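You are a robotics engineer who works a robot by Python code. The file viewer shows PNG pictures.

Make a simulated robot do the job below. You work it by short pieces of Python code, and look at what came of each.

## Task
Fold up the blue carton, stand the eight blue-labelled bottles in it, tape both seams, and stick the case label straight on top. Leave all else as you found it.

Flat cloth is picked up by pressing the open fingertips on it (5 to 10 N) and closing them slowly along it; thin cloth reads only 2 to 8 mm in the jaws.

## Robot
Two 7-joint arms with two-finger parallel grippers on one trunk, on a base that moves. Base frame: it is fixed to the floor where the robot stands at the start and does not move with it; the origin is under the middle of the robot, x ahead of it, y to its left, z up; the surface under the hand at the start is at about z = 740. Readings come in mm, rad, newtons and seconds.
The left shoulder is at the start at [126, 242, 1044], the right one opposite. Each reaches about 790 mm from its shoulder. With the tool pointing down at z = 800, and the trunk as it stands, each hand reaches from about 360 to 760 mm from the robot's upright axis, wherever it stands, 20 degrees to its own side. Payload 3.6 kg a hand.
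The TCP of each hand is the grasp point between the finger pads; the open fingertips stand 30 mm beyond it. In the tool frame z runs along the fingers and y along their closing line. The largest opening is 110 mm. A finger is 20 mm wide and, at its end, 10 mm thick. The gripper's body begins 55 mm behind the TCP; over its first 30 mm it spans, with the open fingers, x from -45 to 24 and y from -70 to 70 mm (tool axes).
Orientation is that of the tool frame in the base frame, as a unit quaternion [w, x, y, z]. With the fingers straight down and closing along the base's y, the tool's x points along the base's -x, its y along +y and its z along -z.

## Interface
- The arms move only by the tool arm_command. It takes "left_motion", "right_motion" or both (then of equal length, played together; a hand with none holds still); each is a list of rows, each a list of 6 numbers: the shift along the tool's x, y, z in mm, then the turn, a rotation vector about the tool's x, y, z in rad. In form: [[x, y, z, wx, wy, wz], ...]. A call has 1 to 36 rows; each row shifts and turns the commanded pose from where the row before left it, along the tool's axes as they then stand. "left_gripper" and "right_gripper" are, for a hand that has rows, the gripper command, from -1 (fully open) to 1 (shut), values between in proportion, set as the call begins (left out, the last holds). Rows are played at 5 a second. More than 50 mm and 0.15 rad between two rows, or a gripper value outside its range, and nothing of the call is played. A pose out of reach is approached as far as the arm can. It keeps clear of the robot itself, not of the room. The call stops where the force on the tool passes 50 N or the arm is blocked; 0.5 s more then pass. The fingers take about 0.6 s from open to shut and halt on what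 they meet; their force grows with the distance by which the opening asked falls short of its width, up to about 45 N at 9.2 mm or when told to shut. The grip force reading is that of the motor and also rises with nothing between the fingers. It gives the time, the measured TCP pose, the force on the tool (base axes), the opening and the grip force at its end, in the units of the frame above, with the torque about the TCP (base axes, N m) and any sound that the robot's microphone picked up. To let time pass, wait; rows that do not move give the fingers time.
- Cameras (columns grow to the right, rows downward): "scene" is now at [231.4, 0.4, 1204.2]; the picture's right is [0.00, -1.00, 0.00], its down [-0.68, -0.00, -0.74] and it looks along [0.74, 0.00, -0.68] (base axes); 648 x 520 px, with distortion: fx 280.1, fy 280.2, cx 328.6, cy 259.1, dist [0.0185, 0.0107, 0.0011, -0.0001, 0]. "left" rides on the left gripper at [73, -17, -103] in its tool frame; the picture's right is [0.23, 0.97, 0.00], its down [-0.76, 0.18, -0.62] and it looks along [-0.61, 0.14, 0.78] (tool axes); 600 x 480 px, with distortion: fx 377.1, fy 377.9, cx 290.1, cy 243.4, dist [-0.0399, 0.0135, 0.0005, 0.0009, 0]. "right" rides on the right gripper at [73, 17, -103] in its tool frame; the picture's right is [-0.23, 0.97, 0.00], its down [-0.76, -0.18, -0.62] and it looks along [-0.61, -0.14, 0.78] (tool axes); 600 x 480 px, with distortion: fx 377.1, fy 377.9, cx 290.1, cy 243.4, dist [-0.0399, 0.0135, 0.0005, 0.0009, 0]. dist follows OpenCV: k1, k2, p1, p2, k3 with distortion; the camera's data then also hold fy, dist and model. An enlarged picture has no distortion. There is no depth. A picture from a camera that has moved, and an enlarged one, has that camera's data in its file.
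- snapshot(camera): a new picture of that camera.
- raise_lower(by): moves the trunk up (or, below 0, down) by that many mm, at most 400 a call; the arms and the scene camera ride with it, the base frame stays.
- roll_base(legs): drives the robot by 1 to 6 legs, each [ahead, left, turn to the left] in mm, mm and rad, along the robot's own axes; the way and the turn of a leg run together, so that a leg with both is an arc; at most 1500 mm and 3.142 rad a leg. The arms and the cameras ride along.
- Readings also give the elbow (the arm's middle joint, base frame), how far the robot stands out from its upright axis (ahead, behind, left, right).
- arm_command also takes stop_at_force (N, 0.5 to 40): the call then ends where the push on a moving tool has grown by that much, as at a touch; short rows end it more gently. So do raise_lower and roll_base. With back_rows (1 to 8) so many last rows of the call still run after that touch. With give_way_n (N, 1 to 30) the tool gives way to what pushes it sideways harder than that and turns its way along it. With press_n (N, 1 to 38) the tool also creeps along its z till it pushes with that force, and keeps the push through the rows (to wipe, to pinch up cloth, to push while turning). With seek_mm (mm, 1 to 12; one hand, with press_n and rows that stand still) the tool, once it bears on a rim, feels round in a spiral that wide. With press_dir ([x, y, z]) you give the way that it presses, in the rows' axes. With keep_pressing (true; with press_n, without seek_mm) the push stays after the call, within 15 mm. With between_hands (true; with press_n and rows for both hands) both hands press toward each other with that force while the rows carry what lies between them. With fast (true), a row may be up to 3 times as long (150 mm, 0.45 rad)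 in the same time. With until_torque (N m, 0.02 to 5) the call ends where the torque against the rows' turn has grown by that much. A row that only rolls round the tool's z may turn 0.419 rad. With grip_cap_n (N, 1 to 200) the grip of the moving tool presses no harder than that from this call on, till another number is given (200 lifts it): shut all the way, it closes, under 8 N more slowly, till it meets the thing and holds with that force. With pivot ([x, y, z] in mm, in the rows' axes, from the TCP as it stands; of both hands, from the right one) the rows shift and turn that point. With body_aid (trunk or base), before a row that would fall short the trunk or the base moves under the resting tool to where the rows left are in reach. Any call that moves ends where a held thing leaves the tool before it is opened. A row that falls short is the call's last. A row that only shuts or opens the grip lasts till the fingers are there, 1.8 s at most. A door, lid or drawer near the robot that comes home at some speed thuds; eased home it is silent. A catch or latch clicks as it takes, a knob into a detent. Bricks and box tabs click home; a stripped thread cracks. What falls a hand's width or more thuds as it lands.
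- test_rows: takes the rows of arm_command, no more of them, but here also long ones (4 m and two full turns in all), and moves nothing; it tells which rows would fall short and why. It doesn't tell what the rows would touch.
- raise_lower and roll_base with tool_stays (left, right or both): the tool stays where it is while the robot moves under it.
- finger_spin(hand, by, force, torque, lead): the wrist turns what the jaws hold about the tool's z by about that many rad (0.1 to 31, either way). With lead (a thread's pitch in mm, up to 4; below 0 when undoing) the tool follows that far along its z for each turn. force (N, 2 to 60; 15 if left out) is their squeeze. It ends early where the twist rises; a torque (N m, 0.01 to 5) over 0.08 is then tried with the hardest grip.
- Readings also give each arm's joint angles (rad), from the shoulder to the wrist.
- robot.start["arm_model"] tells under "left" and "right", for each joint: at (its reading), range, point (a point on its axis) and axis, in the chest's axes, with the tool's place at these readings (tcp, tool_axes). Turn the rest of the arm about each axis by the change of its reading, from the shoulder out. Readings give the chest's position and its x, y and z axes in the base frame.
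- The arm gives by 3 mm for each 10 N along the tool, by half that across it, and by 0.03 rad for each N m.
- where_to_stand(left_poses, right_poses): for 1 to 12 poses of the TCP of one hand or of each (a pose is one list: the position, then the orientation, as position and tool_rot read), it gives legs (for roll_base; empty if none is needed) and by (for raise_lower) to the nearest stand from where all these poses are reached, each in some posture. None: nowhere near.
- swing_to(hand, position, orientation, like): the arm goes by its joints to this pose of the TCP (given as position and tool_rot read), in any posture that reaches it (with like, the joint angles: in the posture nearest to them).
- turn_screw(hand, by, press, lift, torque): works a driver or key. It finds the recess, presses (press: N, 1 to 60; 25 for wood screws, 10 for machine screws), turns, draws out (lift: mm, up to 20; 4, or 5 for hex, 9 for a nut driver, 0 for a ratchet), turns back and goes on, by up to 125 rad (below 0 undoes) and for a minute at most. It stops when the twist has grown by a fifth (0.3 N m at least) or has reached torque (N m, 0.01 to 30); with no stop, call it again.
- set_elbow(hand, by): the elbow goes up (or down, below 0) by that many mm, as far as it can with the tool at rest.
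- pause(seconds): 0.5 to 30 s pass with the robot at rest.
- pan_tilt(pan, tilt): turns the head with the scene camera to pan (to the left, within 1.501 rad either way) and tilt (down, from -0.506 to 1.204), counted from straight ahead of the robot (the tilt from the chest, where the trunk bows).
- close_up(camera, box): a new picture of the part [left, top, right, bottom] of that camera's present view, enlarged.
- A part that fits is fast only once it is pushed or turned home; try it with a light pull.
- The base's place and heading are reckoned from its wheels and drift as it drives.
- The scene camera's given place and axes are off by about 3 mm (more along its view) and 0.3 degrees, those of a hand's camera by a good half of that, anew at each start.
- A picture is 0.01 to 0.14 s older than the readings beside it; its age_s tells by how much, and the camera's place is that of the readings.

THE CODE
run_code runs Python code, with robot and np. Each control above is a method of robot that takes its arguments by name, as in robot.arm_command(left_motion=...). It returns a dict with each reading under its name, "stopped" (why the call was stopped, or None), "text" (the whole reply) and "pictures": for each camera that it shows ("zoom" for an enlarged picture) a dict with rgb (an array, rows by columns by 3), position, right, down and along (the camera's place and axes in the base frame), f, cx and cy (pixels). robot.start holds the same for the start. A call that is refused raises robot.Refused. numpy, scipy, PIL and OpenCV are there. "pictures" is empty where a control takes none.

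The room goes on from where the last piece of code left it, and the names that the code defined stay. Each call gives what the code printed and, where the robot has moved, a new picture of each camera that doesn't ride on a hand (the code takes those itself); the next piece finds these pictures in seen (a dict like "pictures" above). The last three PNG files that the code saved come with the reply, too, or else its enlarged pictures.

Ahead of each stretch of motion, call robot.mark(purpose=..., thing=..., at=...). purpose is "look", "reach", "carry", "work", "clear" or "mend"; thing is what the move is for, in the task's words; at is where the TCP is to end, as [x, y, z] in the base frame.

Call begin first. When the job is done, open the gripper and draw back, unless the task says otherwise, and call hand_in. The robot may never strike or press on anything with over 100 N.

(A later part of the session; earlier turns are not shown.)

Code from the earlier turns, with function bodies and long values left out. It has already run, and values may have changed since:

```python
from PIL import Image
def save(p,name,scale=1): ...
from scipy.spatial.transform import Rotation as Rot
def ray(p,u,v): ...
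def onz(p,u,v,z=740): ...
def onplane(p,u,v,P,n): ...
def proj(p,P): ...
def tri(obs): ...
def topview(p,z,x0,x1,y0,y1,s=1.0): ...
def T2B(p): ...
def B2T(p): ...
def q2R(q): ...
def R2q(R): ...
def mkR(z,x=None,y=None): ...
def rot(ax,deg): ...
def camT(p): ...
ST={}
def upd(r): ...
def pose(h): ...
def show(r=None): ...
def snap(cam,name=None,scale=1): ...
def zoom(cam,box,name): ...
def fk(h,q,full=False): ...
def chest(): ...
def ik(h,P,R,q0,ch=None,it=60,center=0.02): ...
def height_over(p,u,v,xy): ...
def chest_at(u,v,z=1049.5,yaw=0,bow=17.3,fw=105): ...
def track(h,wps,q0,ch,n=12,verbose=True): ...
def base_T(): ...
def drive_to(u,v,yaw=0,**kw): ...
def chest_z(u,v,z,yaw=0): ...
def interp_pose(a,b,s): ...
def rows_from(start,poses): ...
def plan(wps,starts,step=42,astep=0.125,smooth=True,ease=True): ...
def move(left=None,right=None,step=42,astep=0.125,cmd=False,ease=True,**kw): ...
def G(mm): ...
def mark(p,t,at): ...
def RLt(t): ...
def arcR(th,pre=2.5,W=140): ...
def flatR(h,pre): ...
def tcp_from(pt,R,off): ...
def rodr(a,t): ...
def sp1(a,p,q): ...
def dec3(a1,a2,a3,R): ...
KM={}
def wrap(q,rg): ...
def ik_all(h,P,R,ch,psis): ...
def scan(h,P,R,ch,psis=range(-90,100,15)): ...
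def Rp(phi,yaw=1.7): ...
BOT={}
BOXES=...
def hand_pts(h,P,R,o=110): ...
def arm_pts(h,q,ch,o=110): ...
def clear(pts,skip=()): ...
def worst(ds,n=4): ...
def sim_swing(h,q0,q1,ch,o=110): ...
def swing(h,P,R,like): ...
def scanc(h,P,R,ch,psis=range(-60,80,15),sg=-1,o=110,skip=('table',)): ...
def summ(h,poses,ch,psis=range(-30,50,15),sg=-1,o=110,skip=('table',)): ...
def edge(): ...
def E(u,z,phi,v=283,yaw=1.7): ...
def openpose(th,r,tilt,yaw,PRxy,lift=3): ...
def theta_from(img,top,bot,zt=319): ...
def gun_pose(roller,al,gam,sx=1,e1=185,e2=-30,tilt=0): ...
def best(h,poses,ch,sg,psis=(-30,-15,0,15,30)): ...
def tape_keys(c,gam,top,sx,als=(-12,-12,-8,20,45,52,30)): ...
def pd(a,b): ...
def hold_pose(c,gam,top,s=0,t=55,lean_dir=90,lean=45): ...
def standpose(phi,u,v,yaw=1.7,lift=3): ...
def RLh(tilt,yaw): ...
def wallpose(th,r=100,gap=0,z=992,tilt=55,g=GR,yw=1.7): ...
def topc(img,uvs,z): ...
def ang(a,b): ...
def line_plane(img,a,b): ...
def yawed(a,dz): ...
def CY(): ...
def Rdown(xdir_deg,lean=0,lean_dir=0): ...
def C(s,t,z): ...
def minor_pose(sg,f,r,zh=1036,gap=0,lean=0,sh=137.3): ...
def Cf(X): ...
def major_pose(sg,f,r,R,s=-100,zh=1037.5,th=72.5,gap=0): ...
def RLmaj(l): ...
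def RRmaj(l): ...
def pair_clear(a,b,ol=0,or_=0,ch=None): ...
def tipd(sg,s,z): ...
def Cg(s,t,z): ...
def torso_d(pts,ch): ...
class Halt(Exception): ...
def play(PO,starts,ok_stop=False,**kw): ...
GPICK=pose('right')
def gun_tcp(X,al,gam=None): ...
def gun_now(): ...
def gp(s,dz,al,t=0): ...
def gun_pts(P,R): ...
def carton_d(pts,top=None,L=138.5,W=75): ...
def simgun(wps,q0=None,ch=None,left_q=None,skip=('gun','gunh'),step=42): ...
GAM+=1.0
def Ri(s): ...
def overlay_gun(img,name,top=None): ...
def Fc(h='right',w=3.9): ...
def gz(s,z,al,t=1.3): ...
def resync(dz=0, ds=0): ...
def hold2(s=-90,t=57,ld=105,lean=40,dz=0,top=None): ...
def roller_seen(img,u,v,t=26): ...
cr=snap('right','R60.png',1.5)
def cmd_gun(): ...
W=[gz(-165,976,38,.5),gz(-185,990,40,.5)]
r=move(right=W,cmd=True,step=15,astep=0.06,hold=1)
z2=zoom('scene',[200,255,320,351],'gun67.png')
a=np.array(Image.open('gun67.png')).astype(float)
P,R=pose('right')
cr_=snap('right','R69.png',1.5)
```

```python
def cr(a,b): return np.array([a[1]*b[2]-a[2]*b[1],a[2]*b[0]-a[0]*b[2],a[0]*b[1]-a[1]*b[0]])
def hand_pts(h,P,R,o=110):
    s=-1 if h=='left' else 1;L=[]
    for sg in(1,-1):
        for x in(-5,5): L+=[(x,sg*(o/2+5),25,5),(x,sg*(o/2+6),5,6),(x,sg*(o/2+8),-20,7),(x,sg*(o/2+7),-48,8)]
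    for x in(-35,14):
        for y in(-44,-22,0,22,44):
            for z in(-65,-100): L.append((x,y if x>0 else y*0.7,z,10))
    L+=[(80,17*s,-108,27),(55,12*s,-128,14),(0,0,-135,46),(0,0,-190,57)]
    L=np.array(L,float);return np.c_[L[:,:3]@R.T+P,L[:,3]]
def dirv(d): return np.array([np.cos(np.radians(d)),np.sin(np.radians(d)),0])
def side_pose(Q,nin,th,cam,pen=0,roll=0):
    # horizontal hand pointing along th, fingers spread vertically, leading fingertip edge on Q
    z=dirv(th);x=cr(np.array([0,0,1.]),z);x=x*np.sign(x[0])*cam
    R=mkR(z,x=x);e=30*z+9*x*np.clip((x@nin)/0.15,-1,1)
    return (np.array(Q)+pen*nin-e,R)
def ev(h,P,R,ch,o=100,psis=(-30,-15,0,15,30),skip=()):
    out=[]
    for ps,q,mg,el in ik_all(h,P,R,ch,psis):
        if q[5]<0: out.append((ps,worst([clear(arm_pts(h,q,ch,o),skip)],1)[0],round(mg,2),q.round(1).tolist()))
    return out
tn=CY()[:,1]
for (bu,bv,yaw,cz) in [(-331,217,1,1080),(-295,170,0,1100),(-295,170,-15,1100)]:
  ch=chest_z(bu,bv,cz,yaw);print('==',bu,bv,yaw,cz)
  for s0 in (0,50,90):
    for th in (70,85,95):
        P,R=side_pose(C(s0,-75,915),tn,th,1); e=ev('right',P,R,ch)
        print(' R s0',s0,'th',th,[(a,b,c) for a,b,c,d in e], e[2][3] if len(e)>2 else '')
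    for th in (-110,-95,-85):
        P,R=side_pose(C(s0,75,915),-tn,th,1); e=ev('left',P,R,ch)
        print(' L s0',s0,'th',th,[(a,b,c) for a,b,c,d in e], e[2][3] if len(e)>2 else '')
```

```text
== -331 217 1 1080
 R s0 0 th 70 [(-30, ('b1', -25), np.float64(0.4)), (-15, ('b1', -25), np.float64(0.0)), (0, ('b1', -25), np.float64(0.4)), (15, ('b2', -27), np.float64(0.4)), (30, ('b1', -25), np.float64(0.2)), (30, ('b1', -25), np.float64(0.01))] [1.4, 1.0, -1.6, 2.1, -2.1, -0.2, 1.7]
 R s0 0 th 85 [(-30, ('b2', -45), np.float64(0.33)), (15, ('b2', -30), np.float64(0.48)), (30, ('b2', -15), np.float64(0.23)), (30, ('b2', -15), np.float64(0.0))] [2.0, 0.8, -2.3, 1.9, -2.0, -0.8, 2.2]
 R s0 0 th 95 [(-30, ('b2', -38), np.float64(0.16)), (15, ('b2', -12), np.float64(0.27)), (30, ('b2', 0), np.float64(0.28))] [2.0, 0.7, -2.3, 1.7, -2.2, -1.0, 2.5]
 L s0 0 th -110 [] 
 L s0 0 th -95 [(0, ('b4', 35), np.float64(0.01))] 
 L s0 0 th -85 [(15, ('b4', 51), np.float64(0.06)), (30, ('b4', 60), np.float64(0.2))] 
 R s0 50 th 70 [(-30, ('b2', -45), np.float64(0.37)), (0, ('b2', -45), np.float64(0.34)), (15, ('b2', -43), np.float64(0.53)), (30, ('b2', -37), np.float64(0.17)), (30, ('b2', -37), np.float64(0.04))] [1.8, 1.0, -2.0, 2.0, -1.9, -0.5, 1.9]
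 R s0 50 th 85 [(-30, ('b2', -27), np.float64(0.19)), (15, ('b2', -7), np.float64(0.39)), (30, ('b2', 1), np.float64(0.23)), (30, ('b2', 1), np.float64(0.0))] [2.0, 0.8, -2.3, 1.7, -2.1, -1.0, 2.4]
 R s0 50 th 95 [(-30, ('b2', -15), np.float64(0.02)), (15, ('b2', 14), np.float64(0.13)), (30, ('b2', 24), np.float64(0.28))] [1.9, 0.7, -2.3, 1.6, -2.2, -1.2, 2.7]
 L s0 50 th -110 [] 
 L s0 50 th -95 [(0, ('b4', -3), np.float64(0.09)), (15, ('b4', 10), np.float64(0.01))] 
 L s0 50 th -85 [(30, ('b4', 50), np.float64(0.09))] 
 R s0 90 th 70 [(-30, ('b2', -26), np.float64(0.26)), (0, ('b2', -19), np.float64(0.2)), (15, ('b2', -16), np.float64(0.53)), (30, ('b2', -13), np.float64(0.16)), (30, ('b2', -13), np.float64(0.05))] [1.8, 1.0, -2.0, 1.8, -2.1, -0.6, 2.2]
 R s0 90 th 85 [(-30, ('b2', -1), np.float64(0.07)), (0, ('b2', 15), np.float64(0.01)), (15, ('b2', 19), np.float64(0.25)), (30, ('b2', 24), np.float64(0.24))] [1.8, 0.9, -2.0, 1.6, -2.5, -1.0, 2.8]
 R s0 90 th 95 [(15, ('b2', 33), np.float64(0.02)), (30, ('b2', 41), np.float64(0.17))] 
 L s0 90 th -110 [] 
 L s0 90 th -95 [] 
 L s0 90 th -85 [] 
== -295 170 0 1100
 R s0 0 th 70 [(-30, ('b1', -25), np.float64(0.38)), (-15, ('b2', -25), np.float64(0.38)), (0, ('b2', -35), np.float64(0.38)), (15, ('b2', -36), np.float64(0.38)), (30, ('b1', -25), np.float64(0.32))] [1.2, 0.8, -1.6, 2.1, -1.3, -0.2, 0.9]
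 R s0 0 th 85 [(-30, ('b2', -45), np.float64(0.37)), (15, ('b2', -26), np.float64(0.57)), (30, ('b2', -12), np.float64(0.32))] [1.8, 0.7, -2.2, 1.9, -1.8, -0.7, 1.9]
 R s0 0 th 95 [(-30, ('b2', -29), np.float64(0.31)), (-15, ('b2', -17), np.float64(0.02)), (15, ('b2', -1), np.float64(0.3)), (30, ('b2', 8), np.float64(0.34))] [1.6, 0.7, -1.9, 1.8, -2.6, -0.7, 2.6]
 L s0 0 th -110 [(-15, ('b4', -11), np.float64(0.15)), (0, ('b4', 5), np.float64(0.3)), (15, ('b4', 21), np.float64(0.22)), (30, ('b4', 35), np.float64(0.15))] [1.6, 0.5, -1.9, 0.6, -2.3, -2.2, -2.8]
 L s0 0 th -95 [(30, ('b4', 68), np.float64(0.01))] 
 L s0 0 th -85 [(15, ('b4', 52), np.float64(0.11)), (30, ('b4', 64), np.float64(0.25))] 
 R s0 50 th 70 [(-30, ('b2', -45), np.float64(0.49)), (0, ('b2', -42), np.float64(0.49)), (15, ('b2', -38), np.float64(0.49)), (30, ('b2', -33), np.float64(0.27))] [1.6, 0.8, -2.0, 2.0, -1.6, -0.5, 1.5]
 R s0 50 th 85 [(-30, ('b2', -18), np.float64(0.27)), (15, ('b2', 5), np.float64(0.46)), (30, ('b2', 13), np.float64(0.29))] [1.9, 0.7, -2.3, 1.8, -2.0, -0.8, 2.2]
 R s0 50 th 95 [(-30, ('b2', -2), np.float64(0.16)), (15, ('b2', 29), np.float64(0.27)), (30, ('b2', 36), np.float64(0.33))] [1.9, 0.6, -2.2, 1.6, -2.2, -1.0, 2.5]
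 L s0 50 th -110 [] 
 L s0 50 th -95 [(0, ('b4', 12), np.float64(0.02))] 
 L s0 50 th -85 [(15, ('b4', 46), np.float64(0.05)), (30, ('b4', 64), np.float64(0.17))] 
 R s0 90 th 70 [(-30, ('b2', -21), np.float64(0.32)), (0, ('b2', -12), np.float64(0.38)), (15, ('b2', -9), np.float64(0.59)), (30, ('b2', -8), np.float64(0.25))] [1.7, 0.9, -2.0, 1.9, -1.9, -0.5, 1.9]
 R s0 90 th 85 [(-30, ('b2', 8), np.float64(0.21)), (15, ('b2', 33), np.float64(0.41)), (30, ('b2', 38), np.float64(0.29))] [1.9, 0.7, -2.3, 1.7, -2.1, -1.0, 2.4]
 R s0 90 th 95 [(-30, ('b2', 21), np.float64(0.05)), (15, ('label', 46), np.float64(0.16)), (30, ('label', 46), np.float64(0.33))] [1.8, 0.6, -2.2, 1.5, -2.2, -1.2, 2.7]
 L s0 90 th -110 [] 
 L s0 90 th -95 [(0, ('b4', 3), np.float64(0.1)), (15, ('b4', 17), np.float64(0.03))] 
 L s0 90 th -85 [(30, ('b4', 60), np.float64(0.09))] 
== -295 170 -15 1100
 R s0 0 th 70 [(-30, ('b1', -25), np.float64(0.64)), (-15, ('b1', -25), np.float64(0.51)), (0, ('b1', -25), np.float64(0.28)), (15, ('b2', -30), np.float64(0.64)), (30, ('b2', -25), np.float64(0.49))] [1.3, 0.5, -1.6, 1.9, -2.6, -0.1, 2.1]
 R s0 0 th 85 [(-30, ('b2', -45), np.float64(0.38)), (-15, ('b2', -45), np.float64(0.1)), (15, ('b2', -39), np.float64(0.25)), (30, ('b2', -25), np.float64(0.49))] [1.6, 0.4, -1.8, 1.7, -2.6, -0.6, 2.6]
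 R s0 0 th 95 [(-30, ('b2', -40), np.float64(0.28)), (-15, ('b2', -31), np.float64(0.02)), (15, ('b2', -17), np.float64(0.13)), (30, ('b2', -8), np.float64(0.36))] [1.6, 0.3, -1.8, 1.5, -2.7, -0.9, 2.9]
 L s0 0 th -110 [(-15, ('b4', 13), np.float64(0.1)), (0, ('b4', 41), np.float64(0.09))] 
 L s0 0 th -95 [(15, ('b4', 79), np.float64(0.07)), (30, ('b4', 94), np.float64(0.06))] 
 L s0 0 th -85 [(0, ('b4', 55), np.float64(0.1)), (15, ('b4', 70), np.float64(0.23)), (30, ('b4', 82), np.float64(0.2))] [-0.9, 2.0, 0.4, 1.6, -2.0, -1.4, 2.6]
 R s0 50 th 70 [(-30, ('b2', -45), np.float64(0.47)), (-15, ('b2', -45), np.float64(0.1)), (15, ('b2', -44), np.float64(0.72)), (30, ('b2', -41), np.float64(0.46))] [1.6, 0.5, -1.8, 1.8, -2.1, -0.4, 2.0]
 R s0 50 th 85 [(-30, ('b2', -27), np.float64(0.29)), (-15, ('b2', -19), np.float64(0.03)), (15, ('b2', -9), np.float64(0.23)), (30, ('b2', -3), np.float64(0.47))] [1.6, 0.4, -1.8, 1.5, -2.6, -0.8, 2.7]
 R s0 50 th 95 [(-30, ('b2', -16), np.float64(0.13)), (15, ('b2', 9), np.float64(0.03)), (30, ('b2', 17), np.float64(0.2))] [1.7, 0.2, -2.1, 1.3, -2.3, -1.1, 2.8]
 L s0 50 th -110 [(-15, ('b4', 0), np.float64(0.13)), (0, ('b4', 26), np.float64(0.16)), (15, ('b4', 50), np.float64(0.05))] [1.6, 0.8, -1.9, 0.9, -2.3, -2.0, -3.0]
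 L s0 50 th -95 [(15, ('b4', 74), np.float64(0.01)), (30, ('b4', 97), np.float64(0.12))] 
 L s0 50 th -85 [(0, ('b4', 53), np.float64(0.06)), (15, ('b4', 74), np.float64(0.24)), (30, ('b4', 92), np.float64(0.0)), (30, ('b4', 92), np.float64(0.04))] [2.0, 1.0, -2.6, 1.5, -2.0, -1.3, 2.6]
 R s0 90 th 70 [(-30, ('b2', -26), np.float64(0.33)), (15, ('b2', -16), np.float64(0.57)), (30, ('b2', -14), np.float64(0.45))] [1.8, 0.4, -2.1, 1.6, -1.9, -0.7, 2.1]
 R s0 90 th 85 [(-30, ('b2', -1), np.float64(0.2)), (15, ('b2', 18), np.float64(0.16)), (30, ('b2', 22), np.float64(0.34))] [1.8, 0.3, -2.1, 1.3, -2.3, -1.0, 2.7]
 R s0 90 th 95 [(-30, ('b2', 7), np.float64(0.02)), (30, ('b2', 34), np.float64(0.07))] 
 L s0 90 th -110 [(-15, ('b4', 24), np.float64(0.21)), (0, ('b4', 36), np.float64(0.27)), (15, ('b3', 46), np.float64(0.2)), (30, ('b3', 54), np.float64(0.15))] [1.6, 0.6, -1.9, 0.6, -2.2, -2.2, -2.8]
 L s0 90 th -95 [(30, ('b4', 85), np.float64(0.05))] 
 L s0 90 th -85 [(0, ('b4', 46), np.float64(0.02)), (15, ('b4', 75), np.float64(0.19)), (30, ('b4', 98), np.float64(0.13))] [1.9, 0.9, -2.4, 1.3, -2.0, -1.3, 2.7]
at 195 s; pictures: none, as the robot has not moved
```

```python
def ev(h,P,R,ch,o=100,psis=(-15,0,15,30,45),skip=(),sg=1):
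    out=[]
    for ps,q,mg,el in ik_all(h,P,R,ch,psis):
        if q[5]*sg>0 and q[0]>0.2: 
            w=worst([clear(arm_pts(h,q,ch,o),skip)],1)[0]; out.append((ps,'%s=%d'%w,float(round(mg,2)),q.round(1).tolist()))
    return out
for (bu,bv,yaw,cz) in [(-331,217,1,1050),(-295,170,0,1050),(-295,170,0,1130),(-295,130,-8,1100)]:
  ch=chest_z(bu,bv,cz,yaw);print('==',bu,bv,yaw,cz)
  for s0 in (30,60,90):
    for th in (80,92):
        P,R=side_pose(C(s0,-75,915),tn,th,1); e=ev('right',P,R,ch)
        print(' R s0',s0,'th',th,[(a,b,c) for a,b,c,d in e], e[1][3] if len(e)>1 else '')
    for th in (-100,-88):
        P,R=side_pose(C(s0,75,915),-tn,th,1); e=ev('left',P,R,ch)
        print(' L s0',s0,'th',th,[(a,b,c) for a,b,c,d in e], e[1][3] if len(e)>1 else '')
```

```text
== -331 217 1 1050
 R s0 30 th 80 [(-15, 'b2=-37', 0.53), (0, 'b2=-34', 0.53), (15, 'b2=-28', 0.53), (30, 'b2=-19', 0.17)] [1.5, 1.0, -1.6, 2.0, 0.0, 0.5, -0.6]
 R s0 30 th 92 [(-15, 'b2=-12', 0.72), (0, 'b2=-7', 0.72), (15, 'b2=-2', 0.58), (30, 'b2=5', 0.23)] [1.6, 0.9, -1.6, 1.8, -0.2, 0.8, -0.5]
 L s0 30 th -100 [(-15, 'b4=-10', 0.78), (0, 'b4=3', 0.78), (15, 'b4=17', 0.71), (30, 'b4=31', 0.43), (45, 'b4=44', 0.16)] [1.6, 0.4, -1.6, 0.8, -0.5, 1.7, -0.7]
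 L s0 30 th -88 [(-15, 'b4=29', 1.02), (0, 'b4=38', 1.0), (15, 'b4=49', 0.67), (30, 'b4=59', 0.37), (45, 'b4=67', 0.09)] [1.6, 0.6, -1.6, 1.2, -0.3, 1.2, -0.6]
 R s0 60 th 80 [(-15, 'b2=-18', 0.63), (0, 'b2=-13', 0.63), (15, 'b2=-10', 0.53), (30, 'b2=-3', 0.16)] [1.5, 1.0, -1.6, 1.9, -0.0, 0.6, -0.6]
 R s0 60 th 92 [(-15, 'b2=5', 0.83), (0, 'b2=11', 0.83), (15, 'b2=17', 0.58), (30, 'b2=23', 0.23)] [1.6, 0.9, -1.6, 1.7, -0.3, 1.0, -0.5]
 L s0 60 th -100 [(-15, 'b4=-35', 0.49), (0, 'b4=-22', 0.49), (15, 'b4=-10', 0.49), (30, 'b4=1', 0.46), (45, 'b4=11', 0.19)] [1.7, 0.3, -1.6, 0.5, -0.6, 1.8, -0.8]
 L s0 60 th -88 [(-15, 'b4=11', 0.91), (0, 'b4=23', 0.93), (15, 'b4=37', 0.7), (30, 'b4=49', 0.41), (45, 'b4=60', 0.13)] [1.6, 0.5, -1.6, 1.0, -0.3, 1.2, -0.6]
 R s0 90 th 80 [(-15, 'b2=2', 0.73), (0, 'b2=7', 0.73), (15, 'b2=10', 0.54), (30, 'b2=14', 0.17)] [1.6, 1.0, -1.6, 1.8, -0.1, 0.7, -0.6]
 R s0 90 th 92 [(-15, 'b2=20', 0.95), (0, 'b2=27', 0.95), (15, 'b2=33', 0.59), (30, 'b2=39', 0.24)] [1.6, 0.9, -1.6, 1.6, -0.3, 1.1, -0.6]
 L s0 90 th -100 [] 
 L s0 90 th -88 [(-15, 'b4=-24', 0.78), (0, 'b4=-8', 0.8), (15, 'b4=9', 0.71), (30, 'b4=27', 0.44), (45, 'b4=43', 0.17)] [1.6, 0.4, -1.6, 0.8, -0.4, 1.3, -0.6]
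== -295 170 0 1050
 R s0 30 th 80 [(-15, 'b2=-25', 0.41), (0, 'b2=-20', 0.41), (15, 'b2=-16', 0.41), (30, 'b2=-13', 0.26), (45, 'b2=-8', 0.0)] [1.5, 0.9, -1.6, 2.1, 0.2, 0.3, -0.7]
 R s0 30 th 92 [(-15, 'b2=0', 0.59), (0, 'b2=8', 0.59), (15, 'b2=12', 0.59), (30, 'b2=18', 0.29), (45, 'b2=25', 0.03)] [1.5, 0.8, -1.6, 1.9, -0.2, 0.6, -0.5]
 L s0 30 th -100 [(-15, 'b4=2', 1.07), (0, 'b4=18', 1.0), (15, 'b4=35', 0.66), (30, 'b4=53', 0.35), (45, 'b4=70', 0.06)] [1.6, 0.7, -1.6, 1.1, -0.5, 1.6, -0.7]
 L s0 30 th -88 [(-15, 'b4=29', 1.12), (0, 'b4=40', 1.0), (15, 'b4=54', 0.61), (30, 'b4=68', 0.27)] [1.6, 0.9, -1.6, 1.4, -0.3, 1.2, -0.6]
 R s0 60 th 80 [(-15, 'b2=-5', 0.49), (0, 'b2=0', 0.49), (15, 'b2=3', 0.49), (30, 'b2=5', 0.23)] [1.5, 0.9, -1.6, 2.0, 0.1, 0.4, -0.6]
 R s0 60 th 92 [(-15, 'b2=18', 0.68), (0, 'b2=29', 0.68), (15, 'b2=33', 0.61), (30, 'b2=37', 0.27), (45, 'b2=42', 0.01)] [1.6, 0.9, -1.6, 1.8, -0.2, 0.7, -0.5]
 L s0 60 th -100 [(-15, 'b4=-23', 0.92), (0, 'b4=-3', 0.92), (15, 'b4=19', 0.69), (30, 'b4=40', 0.39), (45, 'b4=57', 0.11)] [1.6, 0.6, -1.6, 1.0, -0.5, 1.6, -0.7]
 L s0 60 th -88 [(-15, 'b4=15', 1.13), (0, 'b4=29', 1.0), (15, 'b4=46', 0.64), (30, 'b4=65', 0.32), (45, 'b4=81', 0.04)] [1.6, 0.8, -1.6, 1.3, -0.3, 1.2, -0.6]
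 R s0 90 th 80 [(-15, 'b2=13', 0.58), (0, 'b2=22', 0.58), (15, 'b2=22', 0.57), (30, 'b2=22', 0.22)] [1.5, 0.9, -1.6, 1.9, 0.0, 0.5, -0.6]
 R s0 90 th 92 [(-15, 'b2=38', 0.78), (0, 'label=46', 0.78), (15, 'label=46', 0.61), (30, 'label=46', 0.27)] [1.6, 0.9, -1.6, 1.7, -0.2, 0.8, -0.5]
 L s0 90 th -100 [(-15, 'b4=-34', 0.72), (0, 'b4=-14', 0.72), (15, 'b4=6', 0.71), (30, 'b4=25', 0.42), (45, 'b4=42', 0.15)] [1.6, 0.4, -1.6, 0.8, -0.6, 1.7, -0.7]
 L s0 90 th -88 [(-15, 'b4=-10', 1.03), (0, 'b4=8', 1.0), (15, 'b4=30', 0.67), (30, 'b4=52', 0.36), (45, 'b4=72', 0.08)] [1.6, 0.7, -1.6, 1.2, -0.3, 1.2, -0.6]
== -295 170 0 1130
 R s0 30 th 80 [(-15, 'b2=-35', 0.69), (0, 'b2=-29', 0.69), (15, 'b2=-19', 0.63), (30, 'b2=-14', 0.32), (45, 'b2=-8', 0.05)] [1.2, 0.8, -1.6, 1.8, 0.1, 0.5, -0.9]
 R s0 30 th 92 [(-15, 'b2=-8', 0.88), (0, 'b2=-1', 0.88), (15, 'b2=6', 0.65), (30, 'b2=15', 0.34), (45, 'b2=24', 0.08)] [1.3, 0.7, -1.6, 1.6, -0.2, 0.8, -0.7]
 L s0 30 th -100 [(-15, 'b4=7', 0.48), (0, 'b4=18', 0.48), (15, 'b4=30', 0.48), (30, 'b4=40', 0.44), (45, 'b4=49', 0.17)] [1.4, 0.4, -1.6, 0.5, -0.7, 2.0, -1.0]
 L s0 30 th -88 [(-15, 'b4=8', 0.97), (0, 'b4=28', 0.97), (15, 'b4=46', 0.67), (30, 'b4=61', 0.37), (45, 'b4=72', 0.08)] [1.4, 0.7, -1.6, 1.0, -0.4, 1.4, -0.8]
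 R s0 60 th 80 [(-15, 'b2=-14', 0.77), (0, 'b2=-7', 0.77), (15, 'b2=0', 0.63), (30, 'b2=3', 0.3), (45, 'b2=5', 0.04)] [1.3, 0.8, -1.6, 1.7, 0.0, 0.6, -0.8]
 R s0 60 th 92 [(-15, 'b2=10', 0.98), (0, 'b2=19', 0.98), (15, 'b2=26', 0.65), (30, 'b2=33', 0.34), (45, 'b2=39', 0.07)] [1.3, 0.7, -1.6, 1.5, -0.3, 0.9, -0.7]
 L s0 60 th -100 [] 
 L s0 60 th -88 [(-15, 'b4=3', 0.81), (0, 'b4=24', 0.81), (15, 'b4=41', 0.7), (30, 'b4=56', 0.4), (45, 'b4=70', 0.13)] [1.4, 0.5, -1.6, 0.8, -0.4, 1.5, -0.8]
 R s0 90 th 80 [(-15, 'b2=7', 0.87), (0, 'b2=13', 0.87), (15, 'b2=19', 0.63), (30, 'b2=22', 0.3), (45, 'b2=22', 0.03)] [1.3, 0.8, -1.6, 1.6, -0.0, 0.7, -0.8]
 R s0 90 th 92 [(-15, 'b2=27', 1.08), (0, 'b2=37', 0.99), (15, 'b2=46', 0.66), (30, 'label=46', 0.34), (45, 'label=46', 0.07)] [1.3, 0.7, -1.6, 1.4, -0.3, 1.0, -0.7]
 L s0 90 th -100 [] 
 L s0 90 th -88 [(-15, 'b4=3', 0.58), (0, 'b4=18', 0.58), (15, 'b4=33', 0.58), (30, 'b4=47', 0.44), (45, 'b4=59', 0.17)] [1.4, 0.4, -1.6, 0.6, -0.4, 1.6, -0.8]
== -295 130 -8 1100
 R s0 30 th 80 [(-15, 'b2=-31', 0.75), (0, 'b2=-25', 0.75), (15, 'b2=-21', 0.71), (30, 'b2=-16', 0.45), (45, 'b2=-12', 0.22)] [1.4, 0.5, -1.6, 1.8, -0.0, 0.3, -0.6]
 R s0 30 th 92 [(-15, 'b2=-5', 0.83), (0, 'b2=1', 0.85), (15, 'b2=6', 0.72), (30, 'b2=12', 0.46), (45, 'b2=18', 0.22)] [1.4, 0.4, -1.6, 1.6, -0.3, 0.7, -0.5]
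 L s0 30 th -100 [(-15, 'b4=-7', 0.96), (0, 'b4=20', 0.96), (15, 'b4=46', 0.63), (30, 'b4=70', 0.28)] [1.5, 0.9, -1.6, 1.0, -0.6, 1.8, -0.9]
 L s0 30 th -88 [(-15, 'b4=8', 1.23), (0, 'b4=31', 1.0), (15, 'b4=54', 0.54), (30, 'b4=71', 0.15)] [1.4, 1.0, -1.6, 1.3, -0.3, 1.4, -0.8]
 R s0 60 th 80 [(-15, 'b2=-9', 0.83), (0, 'b2=-3', 0.83), (15, 'b2=0', 0.71), (30, 'b2=2', 0.44), (45, 'b2=4', 0.2)] [1.4, 0.5, -1.6, 1.7, -0.1, 0.4, -0.6]
 R s0 60 th 92 [(-15, 'b2=15', 0.83), (0, 'b2=22', 0.85), (15, 'b2=26', 0.72), (30, 'b2=31', 0.45), (45, 'b2=34', 0.21)] [1.4, 0.5, -1.6, 1.5, -0.3, 0.8, -0.5]
 L s0 60 th -100 [(-15, 'b4=-11', 0.81), (0, 'b4=12', 0.81), (15, 'b4=36', 0.66), (30, 'b4=58', 0.34), (45, 'b4=78', 0.04)] [1.5, 0.8, -1.6, 0.8, -0.6, 1.8, -0.9]
 L s0 60 th -88 [(-15, 'b4=1', 1.15), (0, 'b4=30', 1.0), (15, 'b4=53', 0.59), (30, 'b4=74', 0.23)] [1.4, 0.9, -1.6, 1.2, -0.3, 1.4, -0.8]
 R s0 90 th 80 [(-15, 'b2=11', 0.91), (0, 'b2=18', 0.92), (15, 'b2=21', 0.7), (30, 'b2=22', 0.43), (45, 'b2=22', 0.18)] [1.4, 0.5, -1.6, 1.6, -0.1, 0.6, -0.6]
 R s0 90 th 92 [(-15, 'b2=34', 0.83), (0, 'b2=41', 0.85), (15, 'label=46', 0.71), (30, 'label=46', 0.44), (45, 'label=46', 0.2)] [1.4, 0.4, -1.6, 1.4, -0.3, 1.0, -0.6]
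 L s0 90 th -100 [(-15, 'b4=0', 0.61), (0, 'b4=16', 0.61), (15, 'b4=33', 0.61), (30, 'b4=50', 0.39), (45, 'b3=65', 0.11)] [1.5, 0.6, -1.6, 0.6, -0.6, 1.9, -1.0]
 L s0 90 th -88 [(-15, 'b4=-13', 1.03), (0, 'b4=17', 1.0), (15, 'b4=47', 0.63), (30, 'b4=74', 0.29)] [1.5, 0.8, -1.6, 1.1, -0.3, 1.4, -0.8]
at 195 s; pictures: none, as the robot has not moved
```

```python
PG,RG=GPICK
Pn,Rn=pose('right')
def slerp(Ra,Rb,f): return Rot.from_rotvec(Rot.from_matrix(Rb@Ra.T).as_rotvec()*f).as_matrix()@Ra
print(np.degrees(Rot.from_matrix(RG@Rn.T).magnitude()))
W1=gz(-205,1075,32,-15)
WR=[W1,(np.array([110,230,1260.]),slerp(W1[1],RG,.33)),(np.array([200,-30,1190.]),slerp(W1[1],RG,.72)),(np.array([240,-235,1010.]),RG),(PG+[0,0,70],RG),(PG+[0,0,12],RG)]
Pl,Rl=pose('left')
WL=[(Pl-40*Rl[:,2]+[0,0,10],Rl),(np.array([215,470,1130.]),Rl),(np.array([200,520,1130.]),Rl)]
ql=track('left',WL,ST['left_joint angles'],chest())
for k in range(1,7): simgun(WR[:k],left_q=ql if k>1 else None)
move(left=WL,right=WR,cmd=True,test=True)
```

```text
113.84328189216319
left [ 215.4  393.8 1105.6] err 0/0 [1.4, 0.62, -0.87, 1.31, 2.55, -2.02, -0.38] elb [ -12.5  628.7 1136.7]
left [ 215.  470. 1130.] err 0/0 [1.49, 0.74, -0.92, 1.2, 2.74, -2.17, -0.42] elb [ -29.   658.7 1164.3]
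left [ 200.  520. 1130.] err 0/0 [1.52, 0.86, -0.98, 1.19, 2.85, -2.22, -0.48] elb [ -51.6  684.6 1173.6]
rows 4 ikerr 0 q [0.99, -0.22, -1.13, 2.17, 0.18, -1.34, 0.55] [('torso', 5), ('carton_g', 32), ('b3', 53), ('left', 54), ('b1', 58), ('carton_a', 74)]
rows 9 ikerr 0 q [1.33, 0.22, -0.74, 2.33, 1.24, -2.06, 1.21] [('torso', 5), ('carton_g', 23), ('b1', 49), ('b3', 55), ('carton_a', 75), ('b2', 89)]
rows 16 ikerr 0 q [1.56, 0.99, -0.91, 1.96, 1.93, -1.86, 1.07] [('torso', 5), ('carton_g', 22), ('b1', 49), ('b3', 56), ('carton_a', 75), ('b2', 89)]
rows 22 ikerr 0 q [1.4, 1.05, -1.1, 1.31, 1.93, -1.84, 0.64] [('torso', 5), ('carton_g', 21), ('b1', 49), ('b3', 56), ('carton_a', 76), ('b2', 89)]
rows 26 ikerr 0 q [1.08, 0.93, -1.05, 1.07, 1.68, -1.4, 0.32] [('torso', 5), ('carton_g', 21), ('b1', 49), ('b3', 56), ('table', 69), ('carton_a', 76)]
rows 28 ikerr 0 q [1.01, 0.83, -1.03, 0.89, 1.61, -1.27, 0.18] [('torso', 5), ('table', 11), ('carton_g', 22), ('b1', 49), ('card', 56), ('b3', 56)]
every row is in reach
at 195 s; pictures: scene
```

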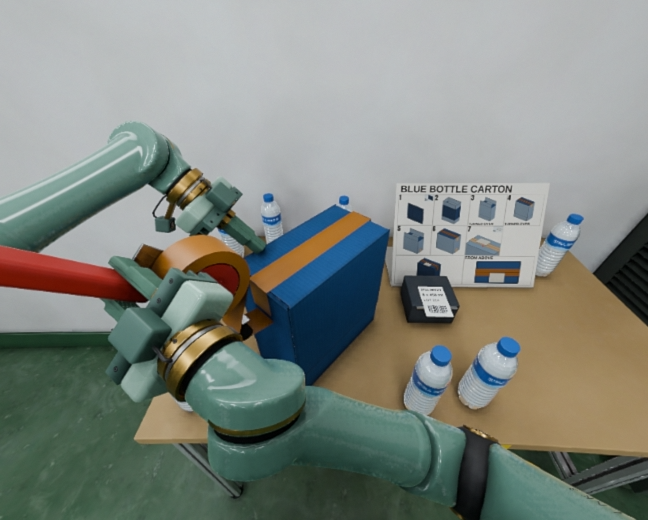

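```python
ch=chest()
def tdet(P,R):
    g=gun_pts(P,R); q=[s[1] for s in ik_all('right',P,R,ch,[-20]) if s[1][5]<0]
    a=arm_pts('right',q[0],ch,22) if q else None
    return round(torso_d(g,ch)),(round(torso_d(a[:-11],ch)),round(torso_d(a[-11:-4],ch))) if q else None
for W1 in (pose('right'),gz(-205,1075,32,-15),gz(-195,1085,20,0),gz(-195,1085,20,-30),gz(-192,1085,15,-10)):
    print(tdet(*W1))
W0=gz(-196,1020,32,0);W1=gz(-190,1095,15,-15)
WR=[W0,W1,(np.array([160,190,1280.]),slerp(W1[1],RG,.35)),(np.array([215,-50,1190.]),slerp(W1[1],RG,.75)),(np.array([240,-240,1010.]),RG),(PG+[0,0,70],RG),(PG+[0,0,12],RG)]
for k in range(1,8): simgun(WR[:k],left_q=ql if k>2 else None)
```

```text
(147, (32, 55))
(150, (5, 40))
(199, (42, 72))
(178, (22, 54))
(207, (47, 76))
rows 2 ikerr 0 q [0.79, -0.17, -1.15, 2.11, 0.02, -1.09, 0.41] [('torso', 29), ('carton_g', 33), ('left', 48), ('b3', 52), ('b1', 69), ('carton_a', 73)]
rows 5 ikerr 0 q [1.06, -0.12, -0.96, 2.19, 0.32, -1.32, 0.79] [('torso', 30), ('carton_g', 32), ('left', 48), ('b1', 48), ('b3', 50), ('carton_a', 72)]
rows 10 ikerr 0 q [1.39, 0.37, -0.66, 2.19, 1.34, -1.86, 1.22] [('torso', 30), ('carton_g', 32), ('b1', 48), ('b3', 51), ('carton_a', 72), ('b2', 86)]
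rows 16 ikerr 0 q [1.58, 0.97, -0.92, 1.84, 2.01, -1.9, 1.08] [('torso', 29), ('carton_g', 32), ('b1', 49), ('b3', 51), ('carton_a', 72), ('b2', 86)]
rows 23 ikerr 0 q [1.41, 1.05, -1.11, 1.29, 1.94, -1.83, 0.62] [('torso', 30), ('carton_g', 32), ('b1', 48), ('b3', 51), ('carton_a', 72), ('b2', 86)]
rows 27 ikerr 0 q [1.08, 0.94, -1.06, 1.07, 1.68, -1.4, 0.32] [('torso', 30), ('carton_g', 32), ('b1', 48), ('b3', 51), ('table', 69), ('carton_a', 72)]
rows 28 ikerr 0 q [1.01, 0.83, -1.03, 0.89, 1.61, -1.27, 0.18] [('table', 11), ('torso', 29), ('carton_g', 32), ('b1', 49), ('b3', 51), ('card', 56)]
at 195 s; pictures: none, as the robot has not moved
```

```python
WL=[(Pl-30*Rl[:,2]+[0,0,10],Rl),(np.array([215,450,1130.]),Rl),(np.array([205,490,1130.]),Rl)]
mark('carry','tape gun back to its place',PG+[0,0,50])
r=move(left=WL,right=WR[:5]+[(PG+[0,0,50],RG)],cmd=True,step=46,astep=0.13,hold=1)
print(ST['right_force'])
zz=zoom('scene',[440,270,648,440],'gunhome.png'); c1=snap('right','R70.png',1.3)
```

```text
t 200.4 stopped: None
left p [ 208.8  486.9 1131.6] z [-0.1, -0.69, -0.72] x [0.12, 0.71, -0.69] F [-0.5 -0.5 -0.2] M [-0.05, 0.02, 0.0] open 0.0 gf 34.9
   q [1.61, 0.84, -1.16, 1.22, 2.83, -2.05, -0.57] elbow [ -43.1  680.3 1190.2]
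right p [ 243.1 -254.6  826.1] z [0.23, 0.02, -0.97] x [-0.96, -0.15, -0.23] F [-0.3 -0.9 -3.8] M [0.1, -0.27, 0.0] open 21.7 gf 45.2
   q [0.77, 0.65, -0.23, 1.03, 1.23, -1.7, 0.22] elbow [ -84.9 -201.3 1014.9]
  >> left joints allow a turn about the tool's z of: [2.967, -3.491]
  >> right joints allow a turn about the tool's z of: [3.84, -3.142]
  >> heard: snap
[-0.2, -0.9, -3.8]
at 200 s; pictures: scene, gunhome.png, R70.png
```

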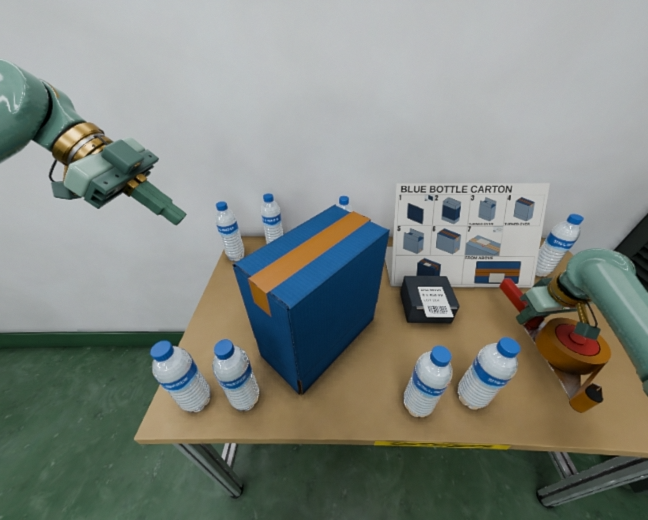

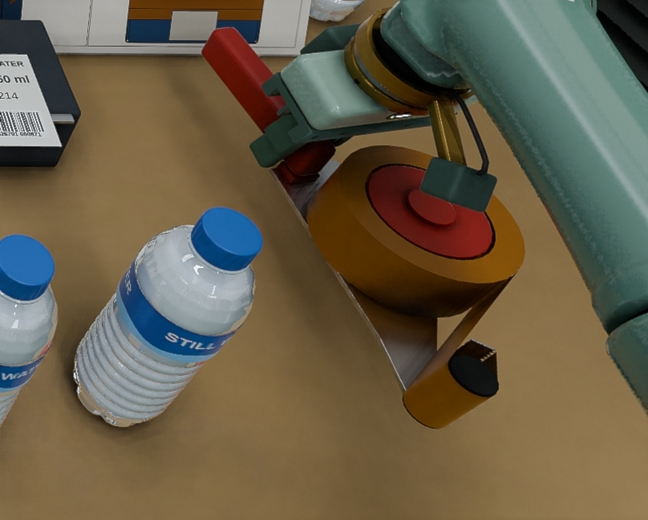

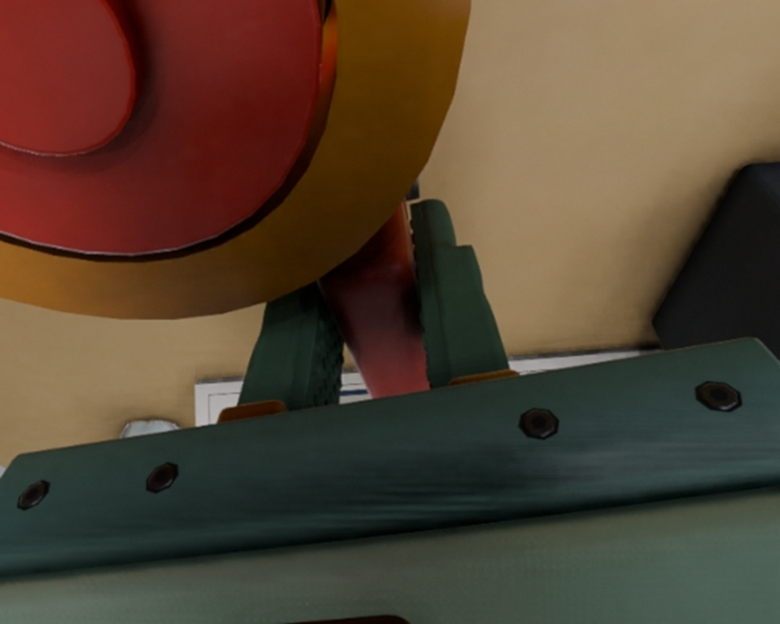

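```python
za=zoom('scene',[225,240,325,340],'near71.png')
zb=zoom('scene',[215,190,415,400],'carton71.png')
c1=snap('left','L71.png',1.5)
```

```text
at 200 s; pictures: near71.png, carton71.png, L71.png
```

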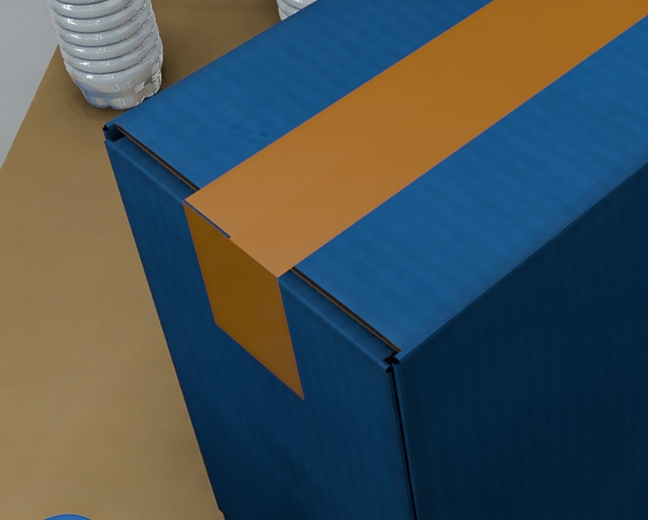

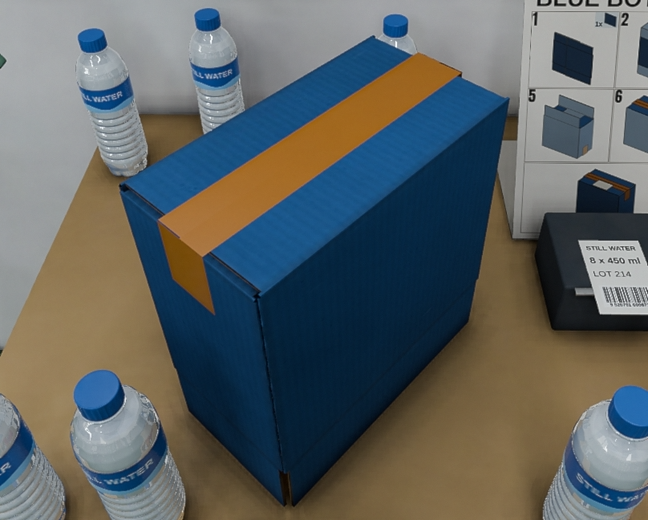

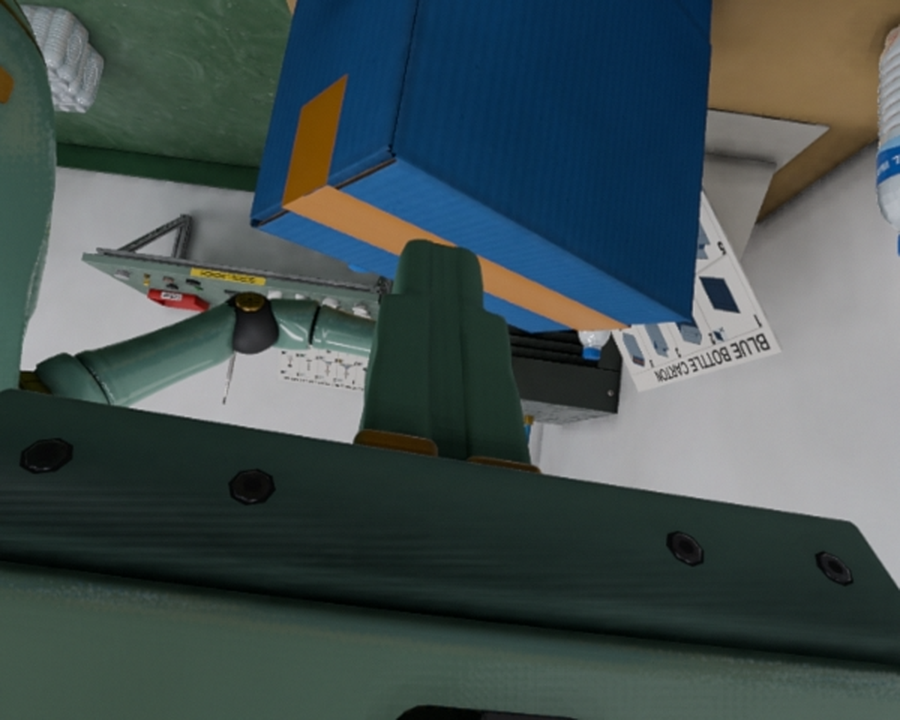

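```python
mark('carry','tape gun back to its place',PG)
r=move(right=[(PG+[0,0,14],RG),(PG+[0,0,6],RG),(PG+[0,0,1],RG)],step=14,hold=2)
print(ST['right_force'],ST['right_torque'])
zz=zoom('scene',[440,270,648,440],'gunhome.png')
```

```text
t 202.0 stopped: None
left p [ 208.7  487.  1131.5] z [-0.1, -0.69, -0.72] x [0.12, 0.71, -0.69] F [ 0.4 -0.2 -0.2] M [-0.01, -0.04, 0.02] open 0.0 gf 34.5
   q [1.61, 0.84, -1.16, 1.22, 2.83, -2.05, -0.57] elbow [ -43.1  680.3 1190.2]
right p [ 237.9 -255.8  773. ] z [0.19, 0.03, -0.98] x [-0.97, -0.16, -0.19] F [ 0.4  0.1 -1.9] M [0.17, -0.25, -0.04] open 21.7 gf 44.3
   q [0.8, 0.6, -0.27, 0.83, 1.16, -1.54, 0.08] elbow [ -72.8 -187.2 1010.8]
  >> left_mean force: [0.44, 0.12, 0.14]
  >> right_mean force: [0.46, -0.39, -2.2]
  >> right joints allow a turn about the tool's z of: [3.665, -3.142]
[0.4, 0.2, -1.9] [0.2, -0.22, -0.04]
at 202 s; pictures: scene, gunhome.png
```

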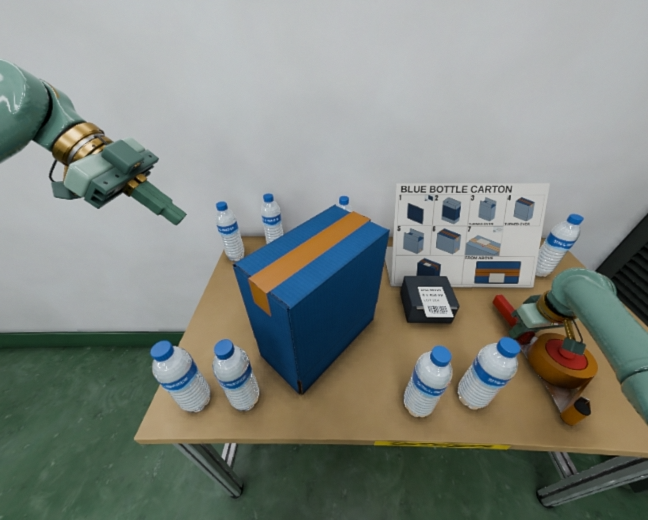

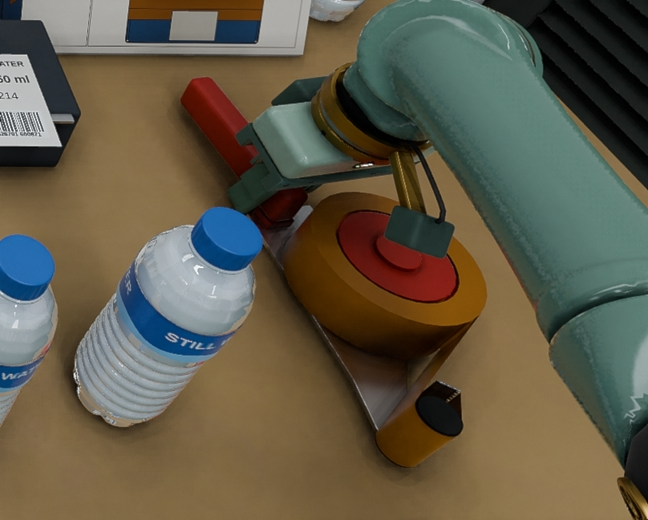

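```python
pts=[Cf(onz(zb,u,v,1036)) for u,v in [(120,184),(258,297),(509,98),(373,35)]]
print(np.round(pts,1)); print([Cf(onz(zb,u,v,740)).round(1) for u,v in [(294,505),(470,320)]])
def flip_poses(M,yaw,roll=0,pen=3.,thR=90,thL=-90,gap=0):
    # M: middle between the contacts; yaw: carton yaw; roll about +v in degrees
    n=dirv(yaw+90);M=np.array(M,float);out=[]
    for nin,th in((-n,thL),(n,thR)):
        P,R=side_pose(M-nin*75,nin,th,1,pen-gap)
        Q=rot([0,1,0],roll);out.append((M+Q@(P-M),Q@R))
    return out
chF=chest_z(-295,170,1080,0)
M0=C(60,0,885);print(M0)
for sgn in (1,-1):
  seq=[flip_poses(M0+[0,0,110],GAM,gap=70),flip_poses(M0,GAM,gap=30),flip_poses(M0,GAM),flip_poses(M0+[0,0,40],GAM),flip_poses([265,200,1010],0)]+[flip_poses([265,200,1010],0,sgn*a) for a in(45,90,135,180)]+[flip_poses([250,200,893.5],0,sgn*180),flip_poses([250,200,893.5],0,sgn*180,gap=40)]
  for i,h in enumerate(('left','right')):
    q=[s[1] for s in ik_all(h,*seq[0][i],chF,[5]) if s[1][5]>0 and s[1][0]>0.2][0];line=[]
    for p in seq:
        q=track(h,[p[i]],q,chF,n=5,verbose=False);_,e,er,el=ik(h,*p[i],q,chF,it=5)
        line.append('%s e%.0f %s'%(q.round(1).tolist(),e+300*er,worst([clear(arm_pts(h,q,chF,100))],2)))
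    print(sgn,h);print('\n'.join('   '+l for l in line))
```

```text
[[-127.6   76.6 1036. ]
 [-127.   -70.1 1036. ]
 [ 146.4  -64.3 1036. ]
 [ 145.1   83.7 1036. ]]
[array([-121. ,  -68.9,  740. ]), array([146.4, -64. , 740. ])]
[271.  210.4 885. ]
1 left
   [1.6, 0.6, -1.4, 0.8, -0.6, 1.7, -0.6] e0 [('b4', 33), ('b3', 96)]
   [1.4, 0.6, -1.3, 0.8, -0.7, 1.6, -0.7] e0 [('b4', -24), ('b3', 69)]
   [1.3, 0.6, -1.2, 1.0, -0.7, 1.4, -0.6] e0 [('b4', -14), ('table', 79)]
   [1.3, 0.6, -1.2, 1.1, -0.7, 1.4, -0.5] e0 [('b4', 0), ('b3', 92)]
   [1.4, 0.9, -1.1, 1.6, -0.7, 1.1, -0.2] e0 [('b4', 43), ('b3', 122)]
   [1.4, 0.9, -1.2, 1.6, -0.6, 1.1, 0.6] e0 [('b4', 51), ('b3', 126)]
   [1.5, 0.9, -1.3, 1.6, -0.5, 1.1, 1.3] e0 [('b4', 57), ('b3', 118)]
   [1.6, 0.9, -1.4, 1.6, -0.4, 1.1, 2.0] e0 [('b4', 65), ('b3', 77)]
   [1.9, 0.9, -1.8, 1.6, -0.1, 1.1, 2.6] e0 [('b4', 85), ('b3', 99)]
   [1.6, 0.9, -1.8, 1.5, -0.1, 1.1, 2.3] e0 [('b4', 26), ('b3', 39)]
   [1.6, 0.9, -1.8, 1.5, -0.2, 1.2, 2.3] e0 [('b4', 42), ('b3', 50)]
1 right
   [1.6, 1.1, -1.5, 2.1, -0.2, 0.7, -0.4] e0 [('b2', 29), ('b1', 43)]
   [1.2, 0.9, -1.4, 1.8, -0.4, 0.8, -0.5] e0 [('b2', 6), ('label', 29)]
   [1.2, 0.8, -1.3, 1.7, -0.5, 0.8, -0.4] e0 [('b2', 5), ('label', 23)]
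   [1.3, 0.8, -1.3, 1.8, -0.5, 0.8, -0.3] e0 [('b2', 17), ('label', 60)]
   [1.4, 0.8, -1.2, 1.6, -0.6, 0.9, -0.1] e0 [('b2', 75), ('gun', 126)]
   [1.5, 0.8, -1.3, 1.6, -0.5, 0.9, 0.6] e0 [('b2', 80), ('label', 102)]
   [1.6, 0.8, -1.4, 1.6, -0.4, 0.9, 1.3] e0 [('b2', 84), ('label', 91)]
   [1.7, 0.8, -1.6, 1.6, -0.2, 0.9, 2.0] e0 [('b2', 86), ('b1', 90)]
   [1.9, 0.8, -1.9, 1.6, 0.1, 0.9, 2.5] e0 [('b2', 101), ('b1', 109)]
   [1.6, 0.8, -1.9, 1.5, 0.0, 1.0, 2.3] e0 [('label', 25), ('disp', 28)]
   [1.6, 0.8, -1.8, 1.5, -0.1, 1.1, 2.3] e0 [('disp', 23), ('label', 24)]
-1 left
   [1.6, 0.6, -1.4, 0.8, -0.6, 1.7, -0.6] e0 [('b4', 33), ('b3', 96)]
   [1.4, 0.6, -1.3, 0.8, -0.7, 1.6, -0.7] e0 [('b4', -24), ('b3', 69)]
   [1.3, 0.6, -1.2, 1.0, -0.7, 1.4, -0.6] e0 [('b4', -14), ('table', 79)]
   [1.3, 0.6, -1.2, 1.1, -0.7, 1.4, -0.5] e0 [('b4', 0), ('b3', 92)]
   [1.4, 0.9, -1.1, 1.6, -0.7, 1.1, -0.2] e0 [('b4', 43), ('b3', 122)]
   [1.2, 0.8, -0.9, 1.6, -0.8, 1.2, -0.9] e0 [('b4', 32), ('b3', 115)]
   [1.2, 0.8, -0.8, 1.6, -1.0, 1.2, -1.6] e0 [('b4', 21), ('b3', 109)]
   [1.1, 0.7, -0.6, 1.6, -1.2, 1.3, -2.3] e0 [('b4', 3), ('b3', 98)]
   [1.0, 0.5, -0.3, 1.6, -1.4, 1.5, -3.0] e11 [('b4', -21), ('b3', 73)]
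   [0.7, 0.5, -0.3, 1.5, -1.6, 1.6, -3.0] e100 [('b4', -57), ('table', 38)]
   [0.7, 0.5, -0.2, 1.5, -1.6, 1.7, -3.0] e122 [('b4', -35), ('table', 45)]
-1 right
   [1.6, 1.1, -1.5, 2.1, -0.2, 0.7, -0.4] e0 [('b2', 29), ('b1', 43)]
   [1.2, 0.9, -1.4, 1.8, -0.4, 0.8, -0.5] e0 [('b2', 6), ('label', 29)]
   [1.2, 0.8, -1.3, 1.7, -0.5, 0.8, -0.4] e0 [('b2', 5), ('label', 23)]
   [1.3, 0.8, -1.3, 1.8, -0.5, 0.8, -0.3] e0 [('b2', 17), ('label', 60)]
   [1.4, 0.8, -1.2, 1.6, -0.6, 0.9, -0.1] e0 [('b2', 75), ('gun', 126)]
   [1.3, 0.7, -1.0, 1.6, -0.8, 1.0, -0.8] e0 [('b2', 66), ('gun', 100)]
   [1.2, 0.7, -0.9, 1.6, -1.0, 1.0, -1.5] e0 [('b2', 57), ('gun', 78)]
   [1.1, 0.6, -0.7, 1.6, -1.2, 1.1, -2.2] e0 [('b2', 43), ('gun', 52)]
   [1.0, 0.5, -0.5, 1.6, -1.4, 1.3, -2.9] e0 [('b2', 24), ('gun', 25)]
   [0.8, 0.4, -0.4, 1.5, -1.5, 1.4, -3.0] e72 [('b2', -15), ('gun', 18)]
   [0.7, 0.4, -0.3, 1.5, -1.6, 1.5, -3.0] e90 [('b2', 9), ('gun', 15)]
at 202 s; pictures: none, as the robot has not moved
```

```python
mark('clear','tape gun',[245,-240,1000])
r=move(right=[(PG+[0,0,0],RG)],cmd=True,rg=G(60),hold=1,quiet=True)
r=move(right=[(PG+[-8,0,60],RG),(np.array([245,-225,1040.]),Rdown(189.4,30,189.4))],cmd=True,step=46)
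zl=zoom('left',[140,0,490,280],'ZL72.png')
zb=zoom('scene',[215,190,415,400],'carton72.png')
zg=zoom('scene',[440,270,648,440],'gunhome.png')
```

```text
t 204.3 stopped: None
left p [ 208.3  487.2 1131.9] z [-0.1, -0.69, -0.72] x [0.12, 0.71, -0.69] F [ 0.6  0.5 -0.3] M [-0.04, -0.02, 0.02] open 0.0 gf 34.8
   q [1.61, 0.84, -1.16, 1.23, 2.83, -2.05, -0.56] elbow [ -40.8  677.6 1191.1]
right p [ 248.  -229.2 1039.7] z [0.48, 0.09, -0.87] x [-0.86, -0.14, -0.49] F [-0.3  0.3  0.2] M [0.01, -0.02, -0.03] open 59.9 gf 0.1
   q [0.86, 0.82, -0.12, 1.53, 1.6, -2.06, 0.63] elbow [ -91.7 -242.1 1054.6]
  >> right joints allow a turn about the tool's z of: [2.269, -3.491]
at 204 s; pictures: scene, ZL72.png, carton72.png, gunhome.png
```

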